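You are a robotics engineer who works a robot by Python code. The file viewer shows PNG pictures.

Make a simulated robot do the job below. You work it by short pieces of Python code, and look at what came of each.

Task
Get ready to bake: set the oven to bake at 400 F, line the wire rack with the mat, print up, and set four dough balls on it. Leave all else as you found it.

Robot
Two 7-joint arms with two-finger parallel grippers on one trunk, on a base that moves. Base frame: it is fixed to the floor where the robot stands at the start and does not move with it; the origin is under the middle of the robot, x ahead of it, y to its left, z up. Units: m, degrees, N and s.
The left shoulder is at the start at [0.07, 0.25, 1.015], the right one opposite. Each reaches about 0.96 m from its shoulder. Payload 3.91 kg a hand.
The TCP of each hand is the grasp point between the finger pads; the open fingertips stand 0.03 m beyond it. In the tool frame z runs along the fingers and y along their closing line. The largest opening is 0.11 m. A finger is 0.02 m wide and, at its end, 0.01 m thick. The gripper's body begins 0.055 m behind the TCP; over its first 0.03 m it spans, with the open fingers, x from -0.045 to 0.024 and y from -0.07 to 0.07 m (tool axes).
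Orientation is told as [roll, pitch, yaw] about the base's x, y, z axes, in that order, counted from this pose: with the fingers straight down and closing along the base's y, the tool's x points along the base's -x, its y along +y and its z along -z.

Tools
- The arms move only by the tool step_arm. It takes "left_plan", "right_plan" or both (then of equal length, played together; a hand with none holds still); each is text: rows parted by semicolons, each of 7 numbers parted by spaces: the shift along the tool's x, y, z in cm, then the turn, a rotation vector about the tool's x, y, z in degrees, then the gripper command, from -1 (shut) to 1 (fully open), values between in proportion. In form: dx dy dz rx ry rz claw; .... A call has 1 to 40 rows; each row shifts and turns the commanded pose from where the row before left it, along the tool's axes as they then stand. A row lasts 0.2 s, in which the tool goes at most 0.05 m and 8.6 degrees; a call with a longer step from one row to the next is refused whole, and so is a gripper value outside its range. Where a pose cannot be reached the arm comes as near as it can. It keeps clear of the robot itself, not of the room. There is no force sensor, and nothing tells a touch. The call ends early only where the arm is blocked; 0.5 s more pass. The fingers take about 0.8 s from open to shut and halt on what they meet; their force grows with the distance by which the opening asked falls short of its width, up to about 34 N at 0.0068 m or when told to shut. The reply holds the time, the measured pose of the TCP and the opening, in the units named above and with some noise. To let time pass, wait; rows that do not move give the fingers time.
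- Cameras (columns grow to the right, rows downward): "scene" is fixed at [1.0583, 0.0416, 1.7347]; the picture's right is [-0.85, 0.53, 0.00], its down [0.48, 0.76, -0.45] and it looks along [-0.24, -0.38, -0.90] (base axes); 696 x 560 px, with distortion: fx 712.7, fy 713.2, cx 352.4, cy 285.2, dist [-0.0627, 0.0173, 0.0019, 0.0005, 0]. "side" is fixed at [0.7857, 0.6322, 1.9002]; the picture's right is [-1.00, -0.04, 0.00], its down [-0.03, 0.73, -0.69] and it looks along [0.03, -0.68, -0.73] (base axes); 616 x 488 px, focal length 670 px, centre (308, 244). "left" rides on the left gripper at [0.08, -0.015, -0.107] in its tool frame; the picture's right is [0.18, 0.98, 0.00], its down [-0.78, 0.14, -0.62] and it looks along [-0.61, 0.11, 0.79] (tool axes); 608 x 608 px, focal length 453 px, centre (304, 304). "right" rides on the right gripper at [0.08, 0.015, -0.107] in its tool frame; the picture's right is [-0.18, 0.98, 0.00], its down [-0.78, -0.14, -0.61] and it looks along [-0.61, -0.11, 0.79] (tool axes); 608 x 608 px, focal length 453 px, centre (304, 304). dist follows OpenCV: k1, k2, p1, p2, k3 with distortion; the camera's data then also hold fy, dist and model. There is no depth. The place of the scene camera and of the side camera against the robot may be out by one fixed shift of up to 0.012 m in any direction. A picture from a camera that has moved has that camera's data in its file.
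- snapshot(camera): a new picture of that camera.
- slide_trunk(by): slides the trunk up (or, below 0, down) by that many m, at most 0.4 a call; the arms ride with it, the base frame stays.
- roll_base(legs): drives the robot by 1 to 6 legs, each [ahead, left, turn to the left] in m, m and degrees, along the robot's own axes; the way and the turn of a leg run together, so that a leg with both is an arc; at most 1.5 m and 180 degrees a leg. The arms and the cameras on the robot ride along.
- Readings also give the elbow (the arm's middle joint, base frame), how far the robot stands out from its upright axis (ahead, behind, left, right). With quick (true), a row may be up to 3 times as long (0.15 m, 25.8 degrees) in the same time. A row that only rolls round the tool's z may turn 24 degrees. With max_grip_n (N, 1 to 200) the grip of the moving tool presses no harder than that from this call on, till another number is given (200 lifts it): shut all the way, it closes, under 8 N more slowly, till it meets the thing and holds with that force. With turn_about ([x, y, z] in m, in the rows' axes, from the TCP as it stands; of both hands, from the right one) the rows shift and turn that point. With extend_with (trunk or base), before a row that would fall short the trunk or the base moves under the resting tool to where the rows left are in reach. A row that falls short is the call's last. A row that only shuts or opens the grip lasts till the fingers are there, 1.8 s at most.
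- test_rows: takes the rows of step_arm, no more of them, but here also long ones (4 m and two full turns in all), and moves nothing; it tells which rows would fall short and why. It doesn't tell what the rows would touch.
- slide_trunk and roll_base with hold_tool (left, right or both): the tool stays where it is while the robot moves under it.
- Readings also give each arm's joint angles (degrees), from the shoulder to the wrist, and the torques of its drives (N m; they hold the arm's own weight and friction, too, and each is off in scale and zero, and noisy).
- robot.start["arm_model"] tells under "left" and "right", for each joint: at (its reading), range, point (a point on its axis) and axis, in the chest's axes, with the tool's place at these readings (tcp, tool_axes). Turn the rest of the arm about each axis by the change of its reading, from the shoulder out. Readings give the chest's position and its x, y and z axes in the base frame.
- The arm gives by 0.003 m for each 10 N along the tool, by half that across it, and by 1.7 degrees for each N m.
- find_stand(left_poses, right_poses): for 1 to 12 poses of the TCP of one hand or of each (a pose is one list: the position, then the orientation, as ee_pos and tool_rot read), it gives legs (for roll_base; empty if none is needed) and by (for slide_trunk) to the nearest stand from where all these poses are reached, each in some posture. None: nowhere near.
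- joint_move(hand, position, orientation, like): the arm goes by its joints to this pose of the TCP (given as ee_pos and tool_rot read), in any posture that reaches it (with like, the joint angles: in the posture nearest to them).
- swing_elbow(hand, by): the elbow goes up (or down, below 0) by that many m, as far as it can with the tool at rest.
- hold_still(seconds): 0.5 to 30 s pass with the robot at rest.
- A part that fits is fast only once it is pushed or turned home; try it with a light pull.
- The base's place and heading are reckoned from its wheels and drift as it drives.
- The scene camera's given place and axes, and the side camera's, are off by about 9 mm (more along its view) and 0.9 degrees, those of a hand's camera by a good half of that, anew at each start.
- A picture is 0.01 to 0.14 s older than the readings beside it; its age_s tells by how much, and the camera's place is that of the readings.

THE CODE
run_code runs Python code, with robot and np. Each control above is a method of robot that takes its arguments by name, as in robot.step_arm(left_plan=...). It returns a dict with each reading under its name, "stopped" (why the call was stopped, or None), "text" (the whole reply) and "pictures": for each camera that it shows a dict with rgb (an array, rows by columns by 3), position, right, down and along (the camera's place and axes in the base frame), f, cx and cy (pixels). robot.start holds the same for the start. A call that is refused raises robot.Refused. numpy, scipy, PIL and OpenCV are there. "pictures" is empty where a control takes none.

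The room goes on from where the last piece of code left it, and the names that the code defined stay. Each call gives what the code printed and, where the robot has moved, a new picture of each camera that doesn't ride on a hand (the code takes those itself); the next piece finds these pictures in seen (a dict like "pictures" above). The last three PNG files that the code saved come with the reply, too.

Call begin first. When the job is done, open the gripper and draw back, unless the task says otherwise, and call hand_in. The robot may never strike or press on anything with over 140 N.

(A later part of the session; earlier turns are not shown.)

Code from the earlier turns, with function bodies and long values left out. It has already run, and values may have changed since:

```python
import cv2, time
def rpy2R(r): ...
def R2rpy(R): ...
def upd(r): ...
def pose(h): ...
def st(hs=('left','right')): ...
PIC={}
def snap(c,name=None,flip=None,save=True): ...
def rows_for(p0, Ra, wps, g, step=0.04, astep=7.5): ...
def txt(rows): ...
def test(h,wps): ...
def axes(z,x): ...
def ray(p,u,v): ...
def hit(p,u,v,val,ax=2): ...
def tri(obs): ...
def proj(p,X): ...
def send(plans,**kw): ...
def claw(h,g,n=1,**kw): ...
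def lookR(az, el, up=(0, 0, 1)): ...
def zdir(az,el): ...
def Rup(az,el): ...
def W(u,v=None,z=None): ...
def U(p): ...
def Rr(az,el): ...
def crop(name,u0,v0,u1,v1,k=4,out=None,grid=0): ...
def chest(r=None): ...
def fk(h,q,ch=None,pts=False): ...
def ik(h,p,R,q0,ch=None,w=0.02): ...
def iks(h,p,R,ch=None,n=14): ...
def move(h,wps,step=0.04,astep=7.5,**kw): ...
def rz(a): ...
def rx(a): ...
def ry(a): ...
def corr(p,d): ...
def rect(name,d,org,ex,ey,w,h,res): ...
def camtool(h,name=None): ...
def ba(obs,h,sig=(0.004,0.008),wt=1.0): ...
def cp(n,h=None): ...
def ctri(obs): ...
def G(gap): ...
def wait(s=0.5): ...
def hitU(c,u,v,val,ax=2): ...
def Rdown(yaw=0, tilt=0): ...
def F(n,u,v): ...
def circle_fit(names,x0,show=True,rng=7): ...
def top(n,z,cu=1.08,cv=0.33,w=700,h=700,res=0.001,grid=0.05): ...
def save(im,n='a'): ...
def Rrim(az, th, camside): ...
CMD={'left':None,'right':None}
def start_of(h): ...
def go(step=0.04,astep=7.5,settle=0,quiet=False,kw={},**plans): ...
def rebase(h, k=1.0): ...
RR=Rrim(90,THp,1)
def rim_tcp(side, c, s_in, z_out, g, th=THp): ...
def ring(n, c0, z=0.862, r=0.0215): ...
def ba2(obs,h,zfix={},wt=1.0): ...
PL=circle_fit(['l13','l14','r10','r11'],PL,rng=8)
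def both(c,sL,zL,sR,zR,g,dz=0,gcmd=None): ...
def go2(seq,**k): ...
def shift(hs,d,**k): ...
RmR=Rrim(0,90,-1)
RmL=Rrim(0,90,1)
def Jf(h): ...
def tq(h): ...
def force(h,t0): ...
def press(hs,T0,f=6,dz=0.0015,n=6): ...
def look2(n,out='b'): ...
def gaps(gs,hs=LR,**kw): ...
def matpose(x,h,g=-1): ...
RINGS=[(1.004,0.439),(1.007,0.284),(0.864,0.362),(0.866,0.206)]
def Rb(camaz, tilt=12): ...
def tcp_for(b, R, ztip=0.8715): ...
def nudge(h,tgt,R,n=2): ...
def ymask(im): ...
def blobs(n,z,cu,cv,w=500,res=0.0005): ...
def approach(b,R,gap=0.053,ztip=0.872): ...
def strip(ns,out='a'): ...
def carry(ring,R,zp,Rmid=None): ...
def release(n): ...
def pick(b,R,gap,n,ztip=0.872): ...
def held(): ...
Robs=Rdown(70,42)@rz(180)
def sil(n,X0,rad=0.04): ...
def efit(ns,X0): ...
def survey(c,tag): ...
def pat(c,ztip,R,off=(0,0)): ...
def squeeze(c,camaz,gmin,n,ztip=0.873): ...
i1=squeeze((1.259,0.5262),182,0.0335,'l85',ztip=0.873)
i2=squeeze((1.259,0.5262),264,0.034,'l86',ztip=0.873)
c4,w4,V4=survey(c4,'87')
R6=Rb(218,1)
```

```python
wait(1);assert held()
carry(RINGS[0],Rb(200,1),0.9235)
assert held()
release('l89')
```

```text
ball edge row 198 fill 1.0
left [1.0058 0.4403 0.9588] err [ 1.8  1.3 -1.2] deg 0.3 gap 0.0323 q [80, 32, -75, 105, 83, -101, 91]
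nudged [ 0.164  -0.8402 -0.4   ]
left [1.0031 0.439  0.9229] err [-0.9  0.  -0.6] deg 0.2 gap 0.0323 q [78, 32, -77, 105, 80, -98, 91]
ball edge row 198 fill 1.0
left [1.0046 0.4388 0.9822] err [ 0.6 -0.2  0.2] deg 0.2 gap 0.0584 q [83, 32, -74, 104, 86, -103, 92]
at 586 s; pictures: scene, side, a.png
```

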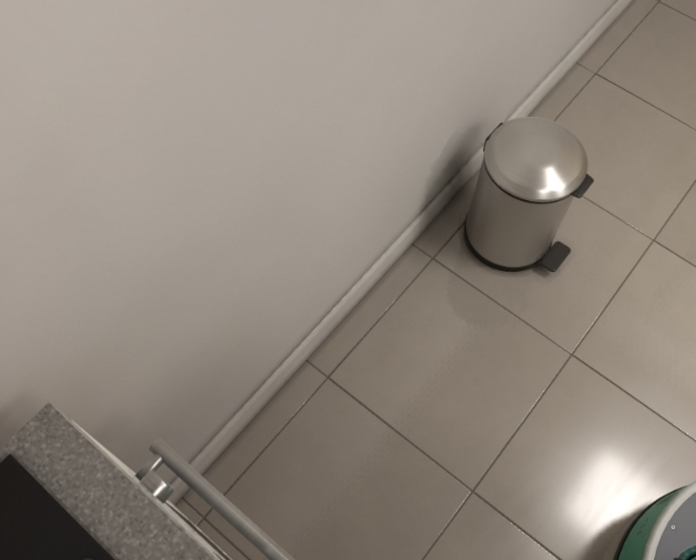

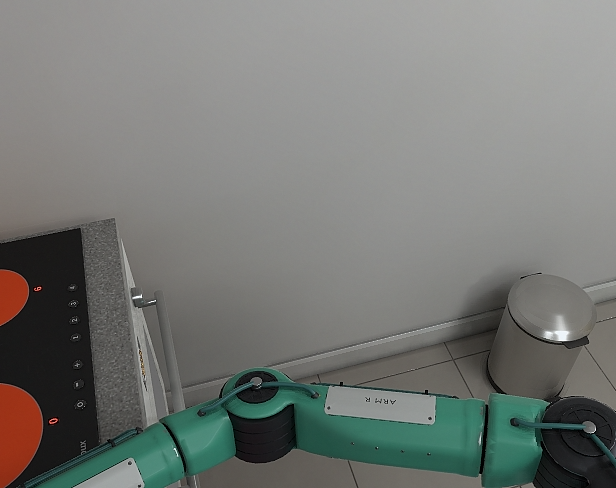

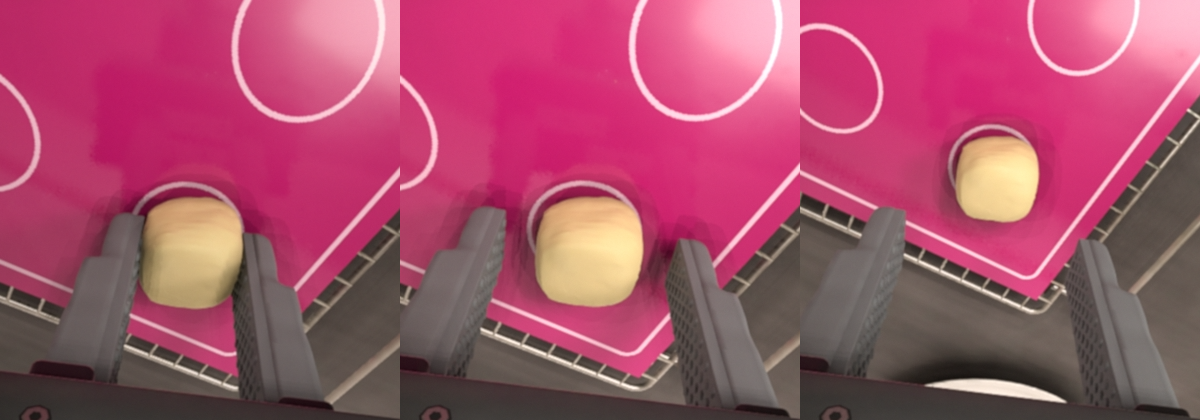

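```python
go(left=[(W(1.05,0.52,1.08),Rb(170,0),1),(W(1.13,0.64,1.08),Rrim(-70,50,-1))])
go(right=[(W(1.23,0.37,0.98),RR,G(0.022))],settle=1,kw=dict(max_grip_n=25))
look2('90')
PL1=circle_fit(['l90','r90'],[1.2336,0.552,0.879,0.1],rng=8)
rebase('right',0.7)
go(right=[(rim_tcp(-1,PL1,0.115,0.90,0.022),RR),(rim_tcp(-1,PL1,0.112,0.868,0.022),RR)],step=0.012,settle=1)
nudge('right',rim_tcp(-1,PL1,0.112,0.868,0.022),RR)
go(right=[(rim_tcp(-1,PL1,0.11,0.864,0.022),RR),(rim_tcp(-1,PL1,0.095,0.864,0.022),RR)],step=0.004,settle=1)
look2('91','a')
```

```text
left [1.1299 0.6408 1.0794] err [-0.1  0.8 -0.6] deg 0.2 gap 0.11 q [84, 55, -66, 84, 110, -77, 49]
right [1.2321 0.3715 0.9803] err [2.1 1.5 0.3] deg 0.1 gap 0.0224 q [82, 10, -75, 44, 122, -66, 23]
circle [1.2323 0.5541 0.8792 0.1005] n 96 med 0.40888173502142255
right [1.2325 0.4251 0.9012] err [ 0.2  0.8 -1.4] deg 0.2 gap 0.0224 q [77, 1, -77, 34, 123, -63, 17]
nudged [ 0.2356  0.8037 -1.4229]
right [1.2315 0.4422 0.8975] err [-0.8  0.9 -1.1] deg 0.2 gap 0.0224 q [77, -1, -76, 32, 122, -62, 17]
at 596 s; pictures: scene, side, b.png, a.png
```

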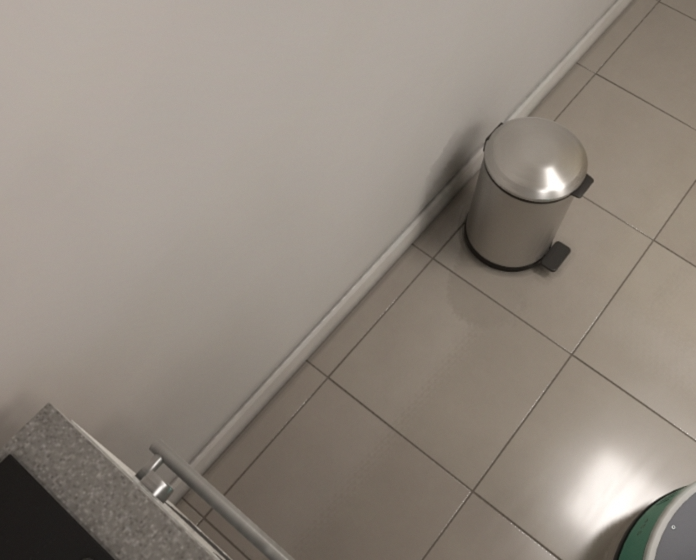

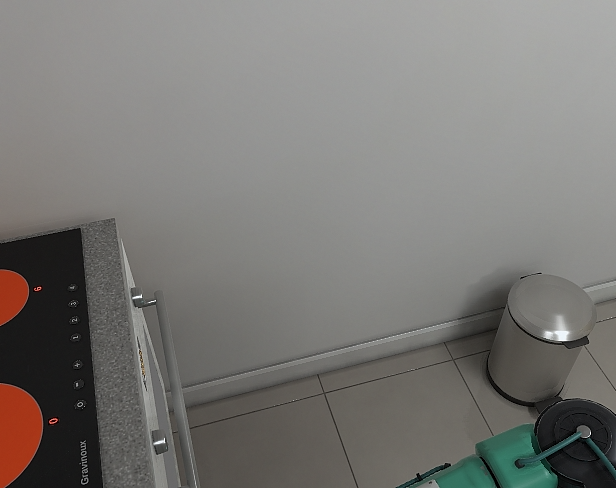

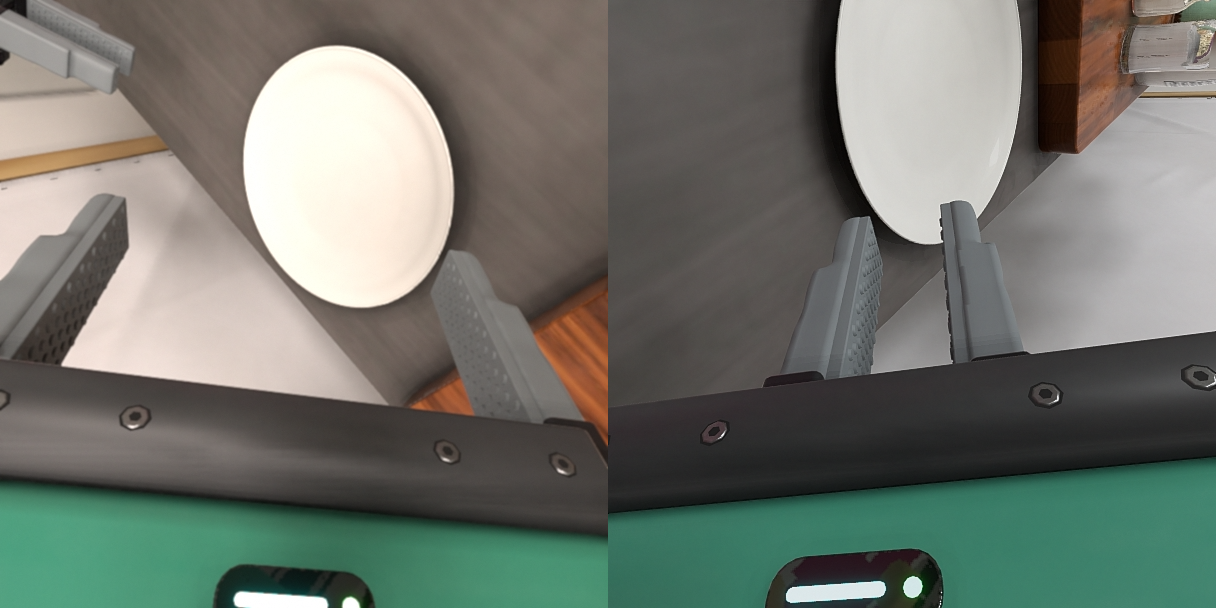

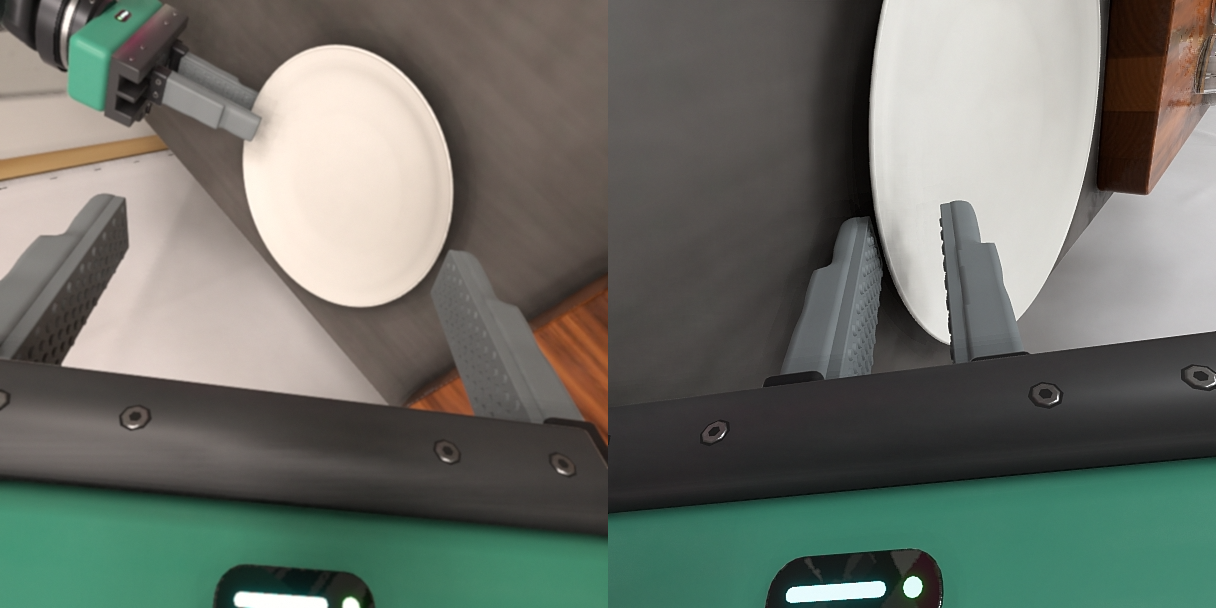

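```python
go(right=[(rim_tcp(-1,PL1,0.0885,0.862,0.022),RR)],step=0.003,settle=1)
go(right=[(rim_tcp(-1,PL1,0.0885,0.8625,0.017),RR,G(0.022)),(rim_tcp(-1,PL1,0.0885,0.8625,0.017),RR,G(0.017)),(rim_tcp(-1,PL1,0.0885,0.863,0.012),RR,G(0.017)),(rim_tcp(-1,PL1,0.0885,0.863,0.012),RR,G(0.012))],step=0.005,settle=2)
claw('right',-1,max_grip_n=25);wait()
shift(['right'],[0,0,0.002],step=0.002)
shift(['right'],[0,-0.03,0],step=0.005,settle=1)
look2('92')
x=circle_fit(['l92'],[1.2323,0.524,0.881,0.1],rng=8)
```

```text
right [1.2309 0.4493 0.8951] err [-1.3  1.5 -1.5] deg 0.2 gap 0.0224 q [77, -2, -76, 31, 122, -62, 16]
right [1.2307 0.4455 0.8947] err [-1.6  0.6  1.1] deg 0.4 gap 0.0123 q [77, -2, -76, 31, 122, -63, 16]
right gap 0.0031
right [1.2315 0.4444 0.8947] err [-0.8 -0.5 -0.9] deg 0.5 gap 0.0031 q [77, -2, -76, 31, 122, -63, 16]
right [1.2315 0.4155 0.8949] err [-0.8  0.7 -0.7] deg 0.3 gap 0.0031 q [77, 3, -77, 36, 123, -62, 17]
circle [1.0408 0.6682 1.16   0.0033] n 58 med 1.0833765818257386
at 602 s; pictures: scene, side, b.png
```

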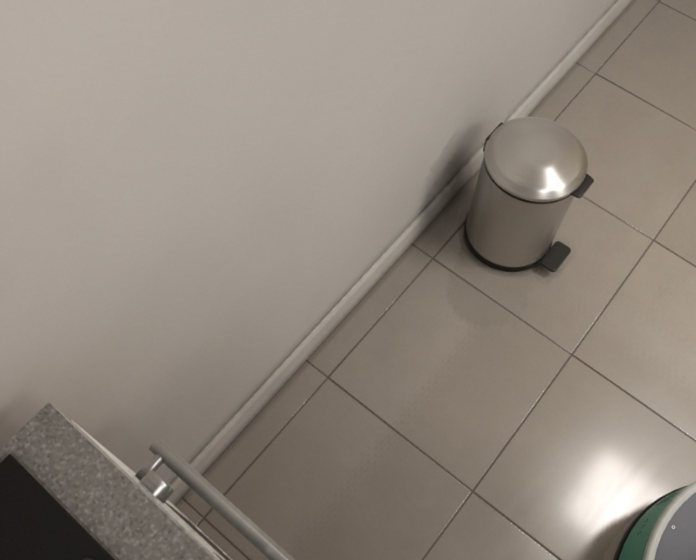

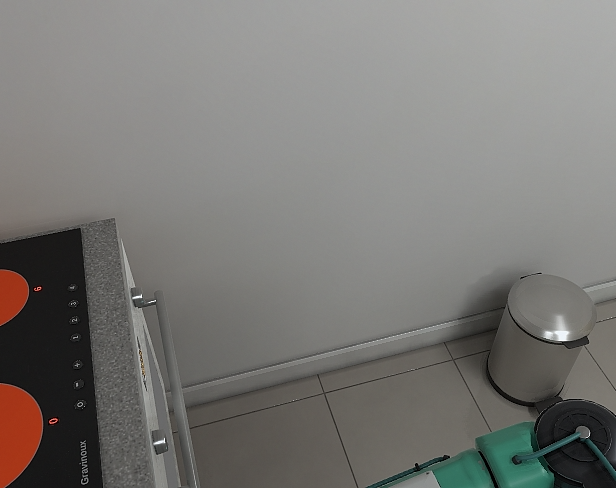

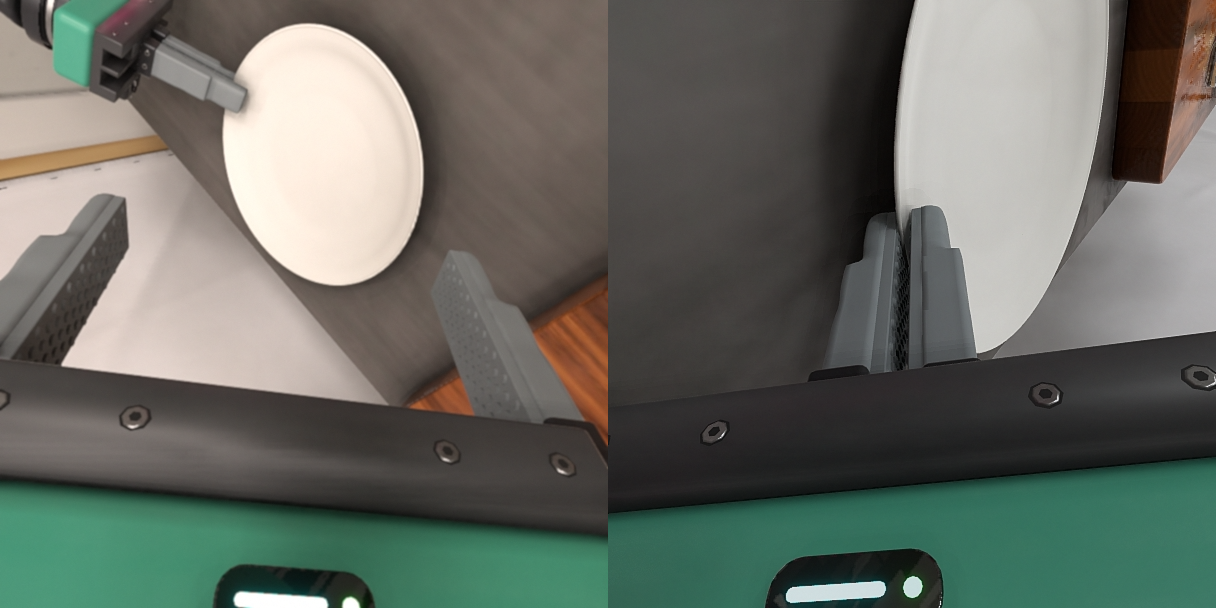

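```python
shift(['right'],[-0.005,-0.243,0],step=0.008,settle=1)
go(left=[(W(1.16,0.48,1.06),Rrim(-75,45,-1))],settle=1)
look2('93')
x=circle_fit(['l93','r93'],[1.227,0.282,0.881,0.1],rng=10);print('was',PL)
```

```text
right [1.2239 0.173  0.8925] err [-3.4  1.1 -3.1] deg 0.2 gap 0.0031 q [74, 27, -73, 48, 126, -73, 9]
left [1.1587 0.4796 1.0585] err [-1.3 -0.4 -1.5] deg 0.3 gap 0.11 q [82, 40, -67, 82, 106, -69, 54]
circle [1.2299 0.2872 0.8795 0.0985] n 74 med 0.8110456006373803
was [1.2269 0.2818 0.8806 0.1   ]
at 611 s; pictures: scene, side, b.png
```

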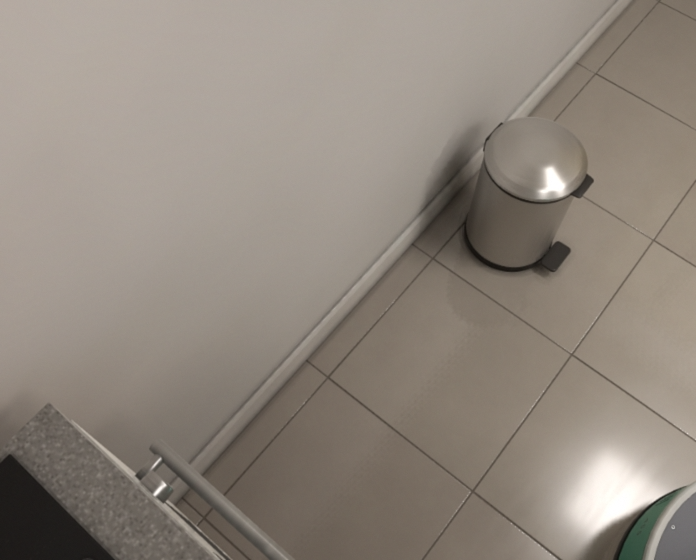

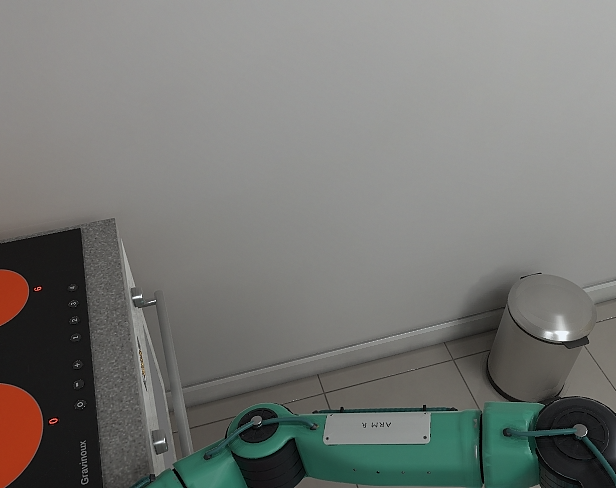

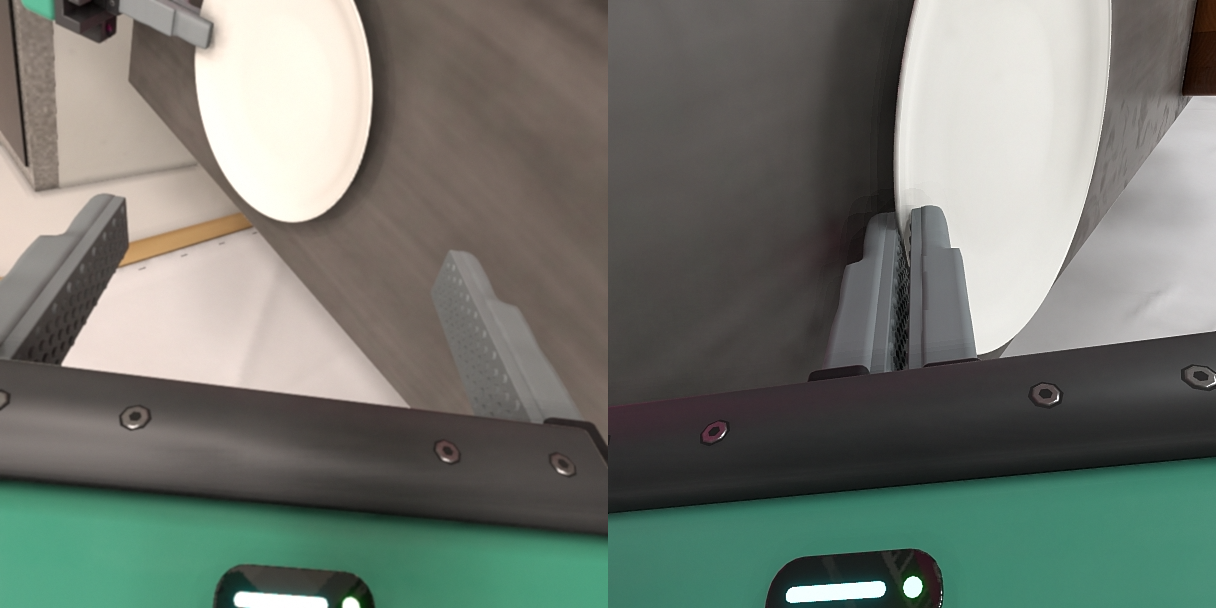

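```python
shift(['right'],[-0.001,-0.004,0],step=0.002,settle=1)
claw('right',G(0.011));wait()
p=CMD['right'][0]
go(right=[(p-RR[:,2]*0.012-W(0,0.002,0),RR),(p-RR[:,2]*0.026-W(0,0.004,0),RR)],step=0.004)
go(right=[(W(1.22,0.12,1.0),RR),(W(1.1,0.08,1.1),Rb(200,0),1),(W(0.98,0.03,1.12),RmR)],step=0.03)
go(left=[(W(1.0,0.55,1.14),RmL)],settle=1)
look2('94')
save(np.hstack([top('l94',0.885,1.05,0.32,600,600,0.001),top('r94',0.885,1.05,0.32,600,600,0.001)]))
```

```text
right [1.2241 0.1691 0.8924] err [-2.2  1.2 -3.2] deg 0.3 gap 0.0031 q [74, 27, -73, 48, 126, -73, 8]
right gap 0.0111
right [1.2246 0.1459 0.9088] err [-1.6  3.  -2.1] deg 0.4 gap 0.0111 q [74, 29, -72, 47, 126, -76, 8]
right [0.9768 0.0311 1.1171] err [-3.2  1.1 -2.9] deg 0.3 gap 0.1097 q [104, 56, -81, 106, 104, -107, -37]
left [0.9988 0.5504 1.1382] err [-1.2  0.4 -1.8] deg 0.3 gap 0.11 q [109, 44, -85, 101, 107, -105, -30]
at 625 s; pictures: scene, side, b.png, a.png
```

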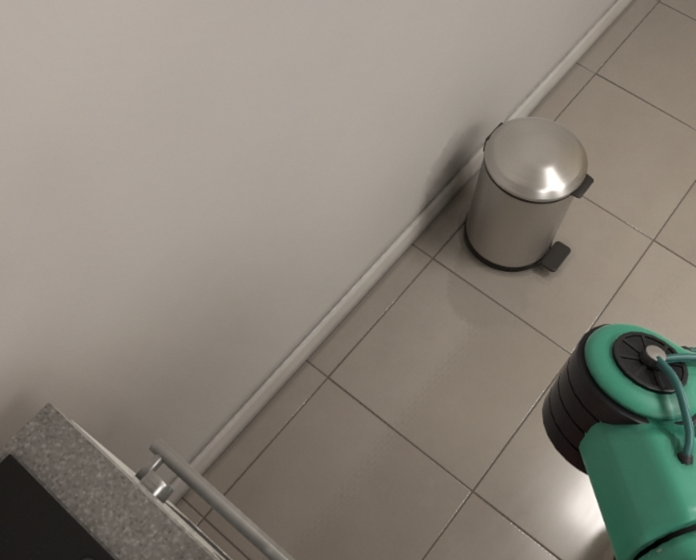

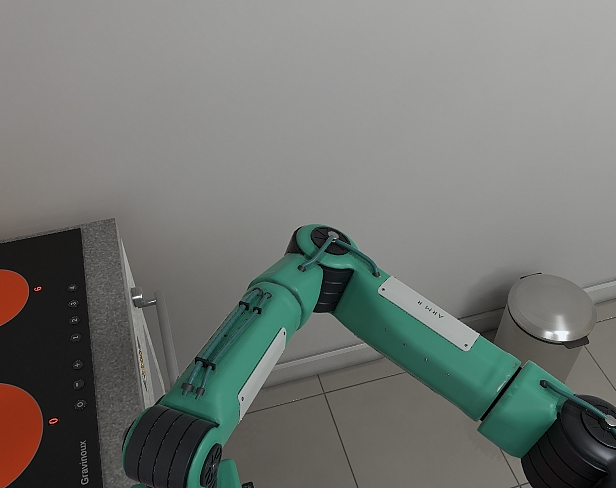

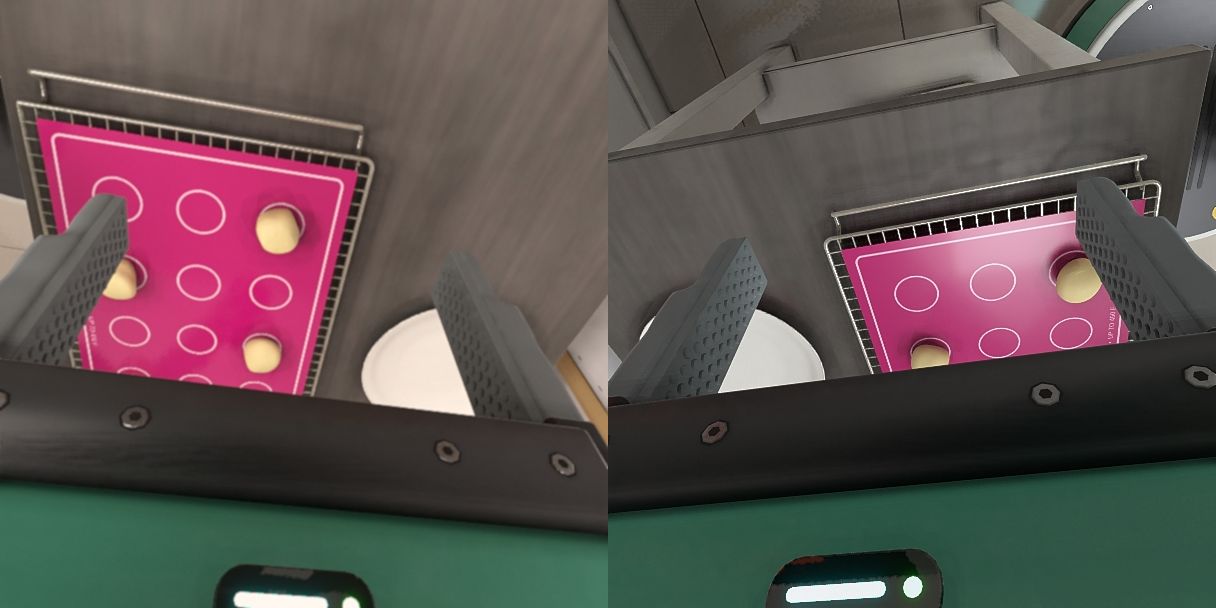

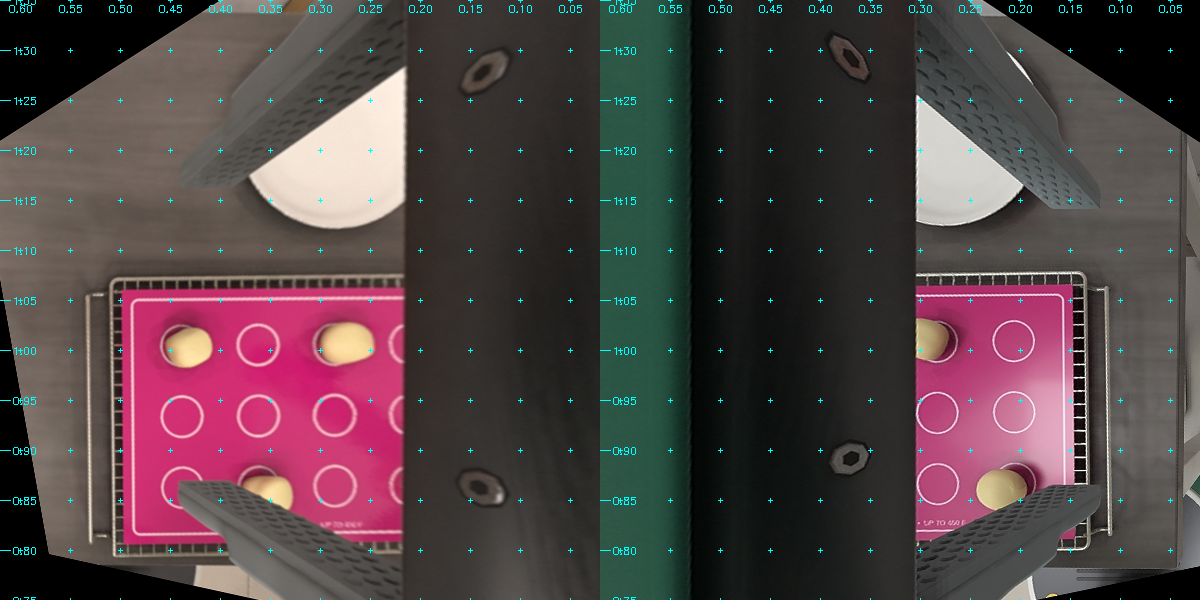

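```python
Rs=Rdown(-90,45)@rz(180)
test('left',[(W(0.96,0.55,1.03),Rs),(W(0.96,0.52,0.955),Rs)])
go(left=[(W(0.96,0.55,1.03),Rs),(W(0.96,0.52,0.955),Rs)],settle=1,step=0.02);snap('left','l95',flip=True)
go(left=[(W(0.98,0.50,1.03),Rb(135,10)),(W(0.96,0.43,1.03),Rb(180,0))],settle=1);snap('left','l96',flip=True)
save(cv2.resize(PIC['l95']['rgb'][::-1,::-1][270:470,100:500],None,fx=3,fy=3,interpolation=cv2.INTER_CUBIC),'a')
```

```text
every row is in reach
left [0.9602 0.5206 0.9539] err [ 0.2  0.6 -1.1] deg 0.1 gap 0.11 q [77, 64, -81, 115, 116, -56, -49]
left [0.9605 0.4303 1.0305] err [0.5 0.3 0.5] deg 0.3 gap 0.11 q [102, 34, -91, 110, 101, -92, 77]
at 631 s; pictures: scene, side, l95.png, l96.png, a.png
```

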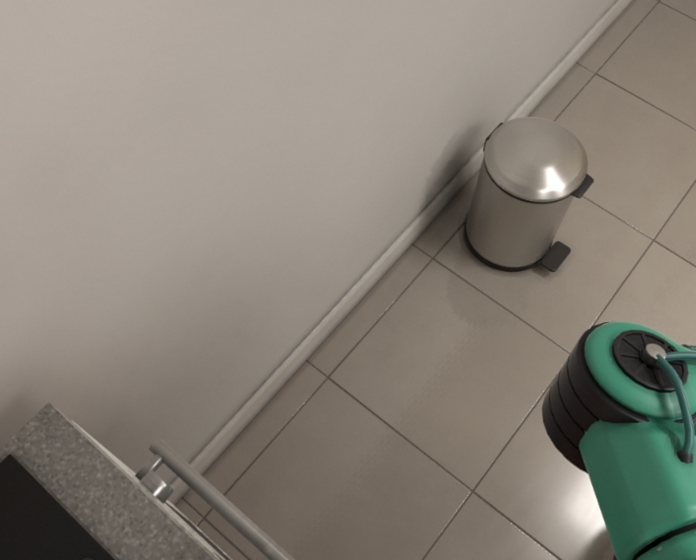

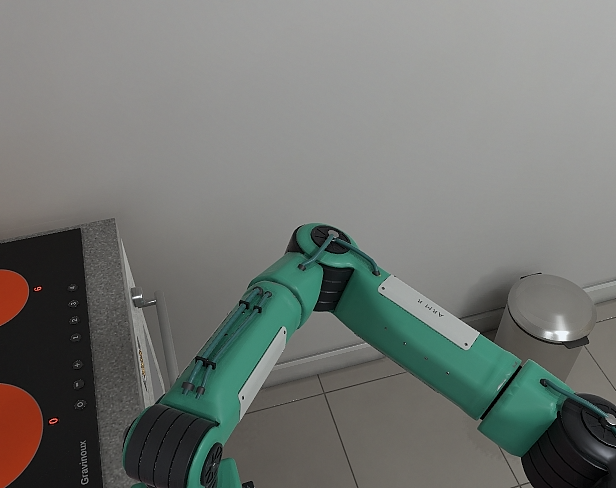

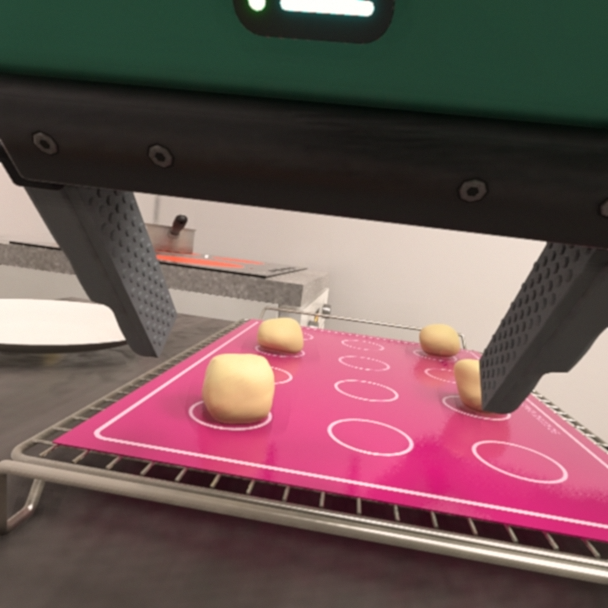

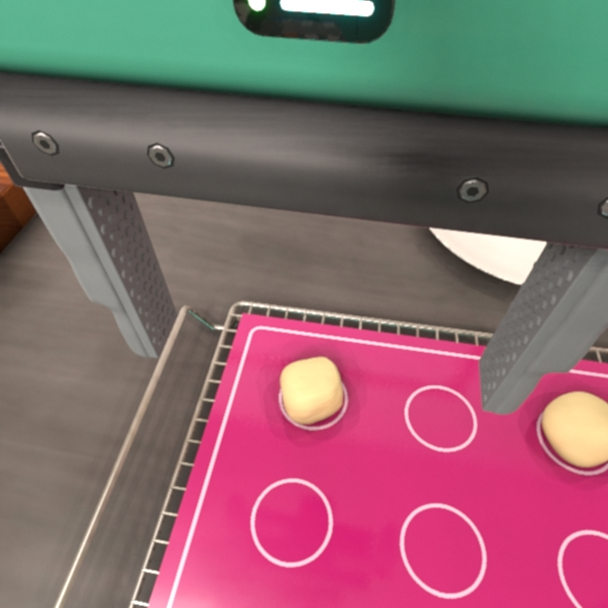

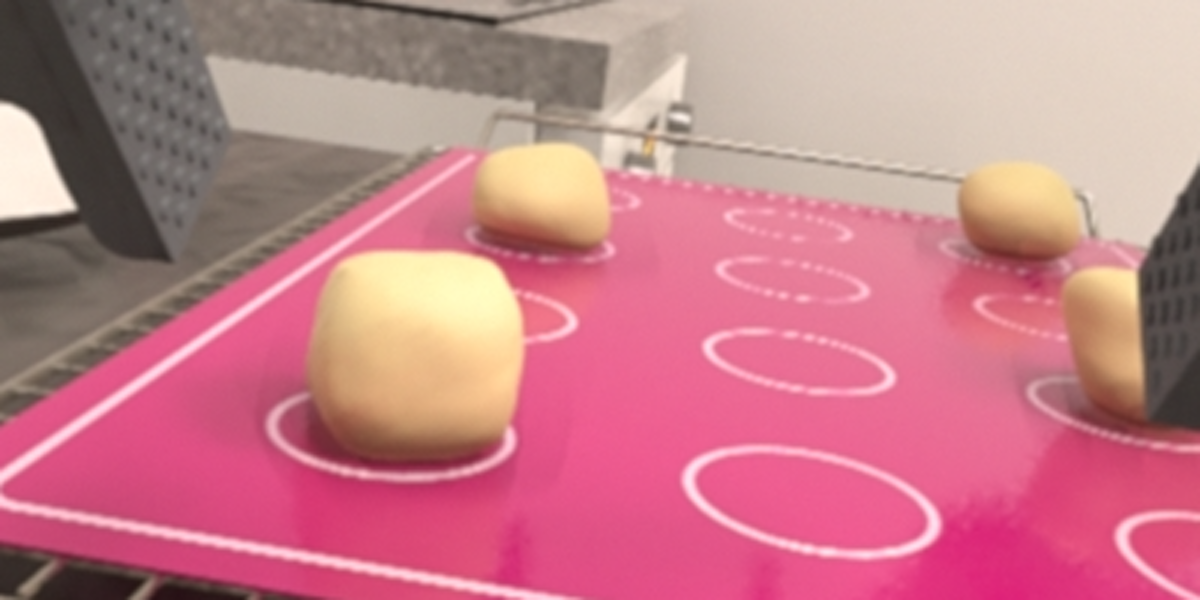

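```python
go(left=[(W(0.97,0.5,1.12),Rb(90,15)),(W(0.95,0.40,1.25),Rdown(-5,42))],right=[(W(0.97,0.0,1.15),Rb(0,20)),(W(0.95,-0.05,1.2),Rdown(0,45))],settle=1,kw=dict(max_grip_n=200))
snap('left','l97')
PLf=circle_fit(['l97','l94','r94'],[1.227,0.282,0.879,0.1],rng=8)
upd(robot.roll_base(legs=[[-0.25,0,0]]));CMD={'left':None,'right':None}
w=[(W(0.78,-0.2,1.05),Rr(-25,0)),(W(0.8,-0.3,0.9),Rr(-25,5))]
test('right',w)
go(right=w,settle=1);snap('right','r98');snap('left','l98')
```

```text
left [0.9489 0.4004 1.2498] err [-1.1  0.4 -0.2] deg 0.3 gap 0.11 q [120, 32, -79, 118, 84, -96, -99]
right [ 0.9477 -0.0501  1.1967] err [-2.3 -0.1 -3.3] deg 0.3 gap 0.1097 q [106, 79, -70, 127, 80, -86, -133]
circle [1.2268 0.282  0.8794 0.1005] n 99 med 0.39912601377877277
every row is in reach
right [ 0.8035 -0.298   0.9018] err [3.5 2.  1.8] deg 0.4 gap 0.1097 q [66, 80, -101, 98, -43, -58, -44]
at 643 s; pictures: scene, side, l97.png, r98.png, l98.png
```

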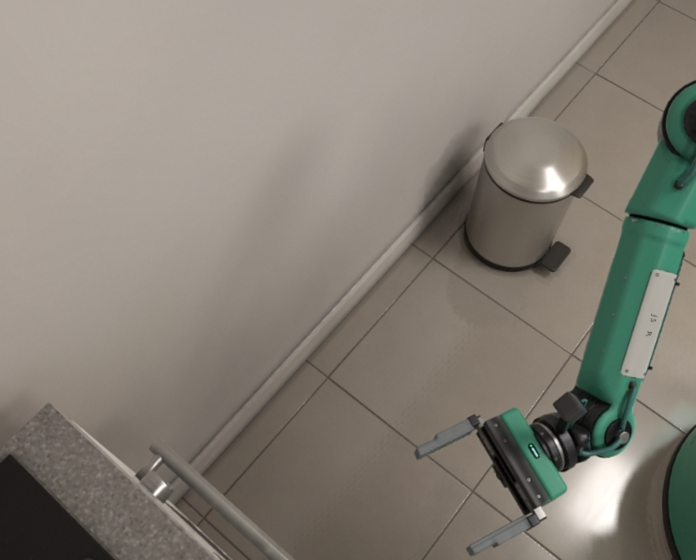

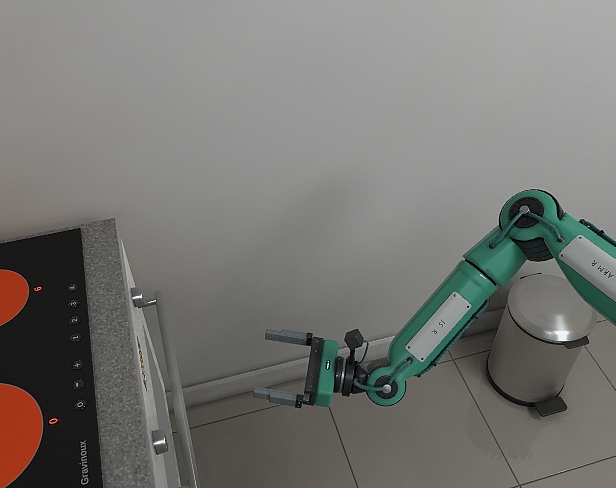

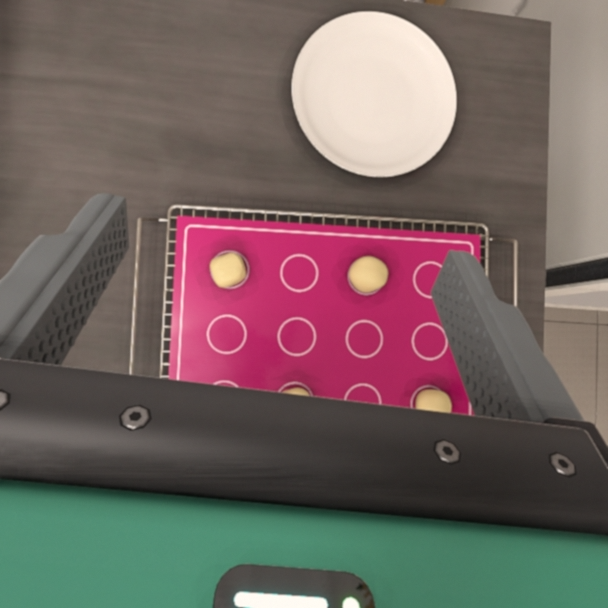

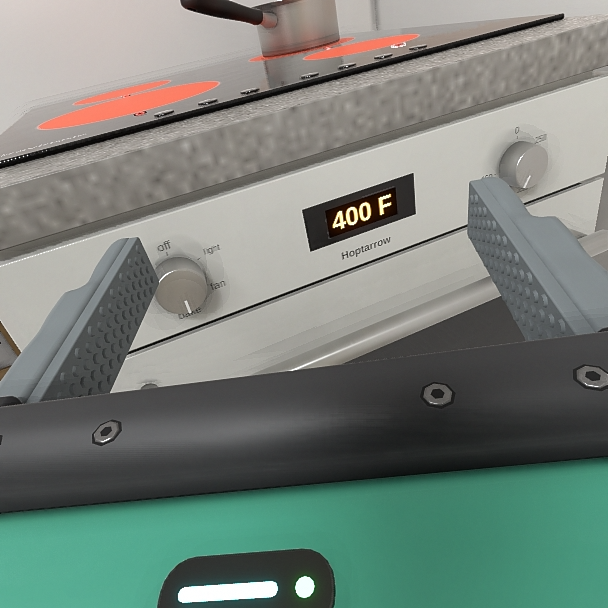

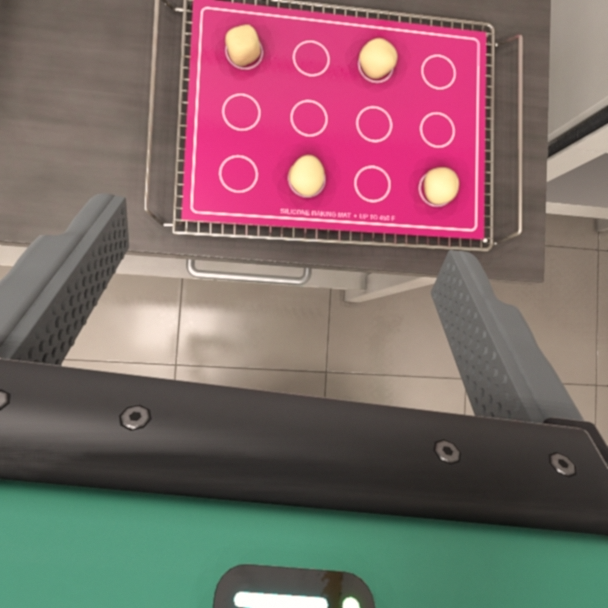

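```python
go(right=[(W(0.7,-0.15,1.1),Rr(-10,-15),1)],settle=2)
wait(2);st();snap('left','l99')
```

```text
right [ 0.7    -0.1498  1.1004] err [-0.   0.2  0.4] deg 0.2 gap 0.1097 q [79, 101, -76, 137, 24, -47, -105]
left [0.5399, 0.5989, 1.2508] [-0.2, 42.1, -166.9] gap 0.11 q [120.4, 31.7, -78.8, 117.7, 83.7, -95.9, -98.9] elb [0.298, 0.9118, 1.3168]
right [0.7119, 0.0777, 1.1003] [0.7, 74.9, -171.1] gap 0.1097 q [78.8, 101.4, -76.4, 136.7, 24.1, -47.1, -104.8] elb [0.291, -0.236, 1.1499]
t 647.0 base [0.0791, 0.3748, 17.6] chest [0.0837, 0.3766, 1.1339] out [0.55, 0.29, 0.515, 0.722]
at 647 s; pictures: scene, side, l99.png
```

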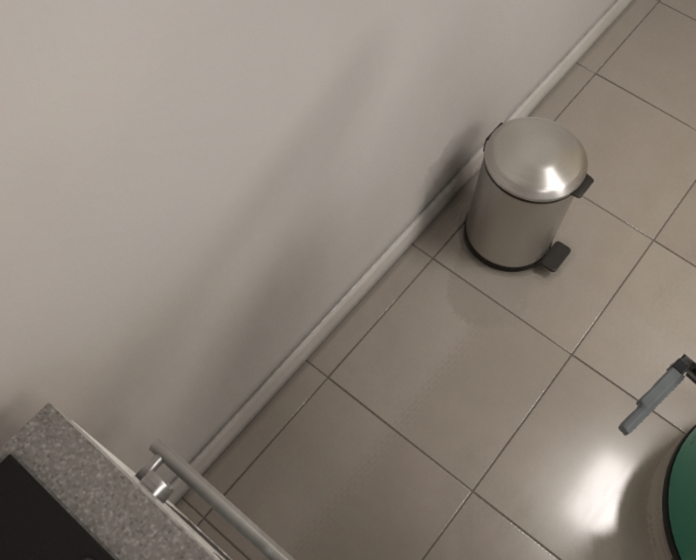

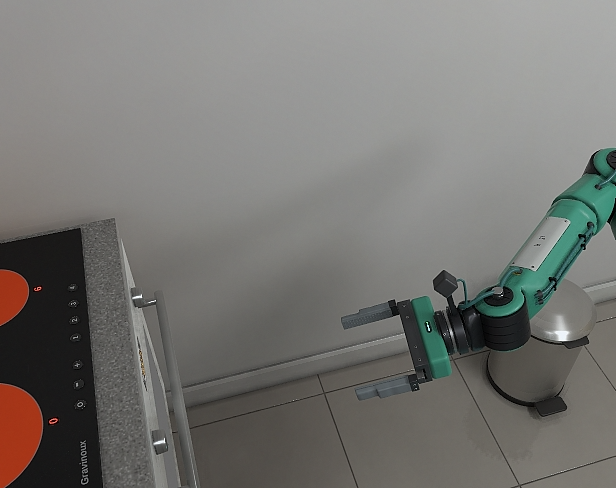

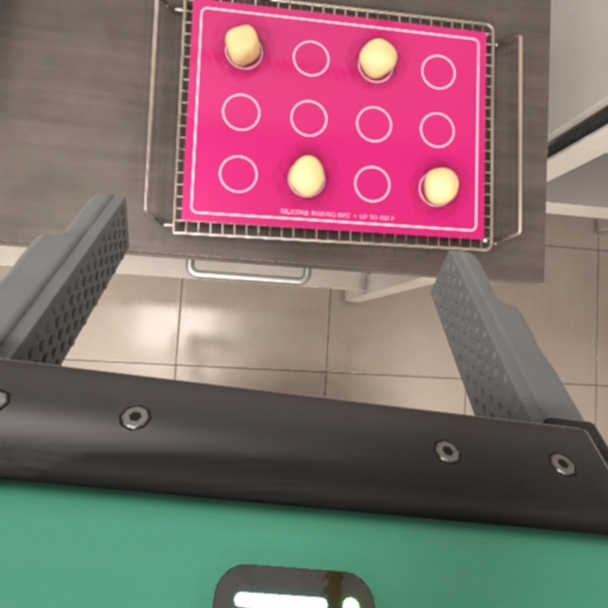

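Request:
hand_in()

```text
Handed in.
```

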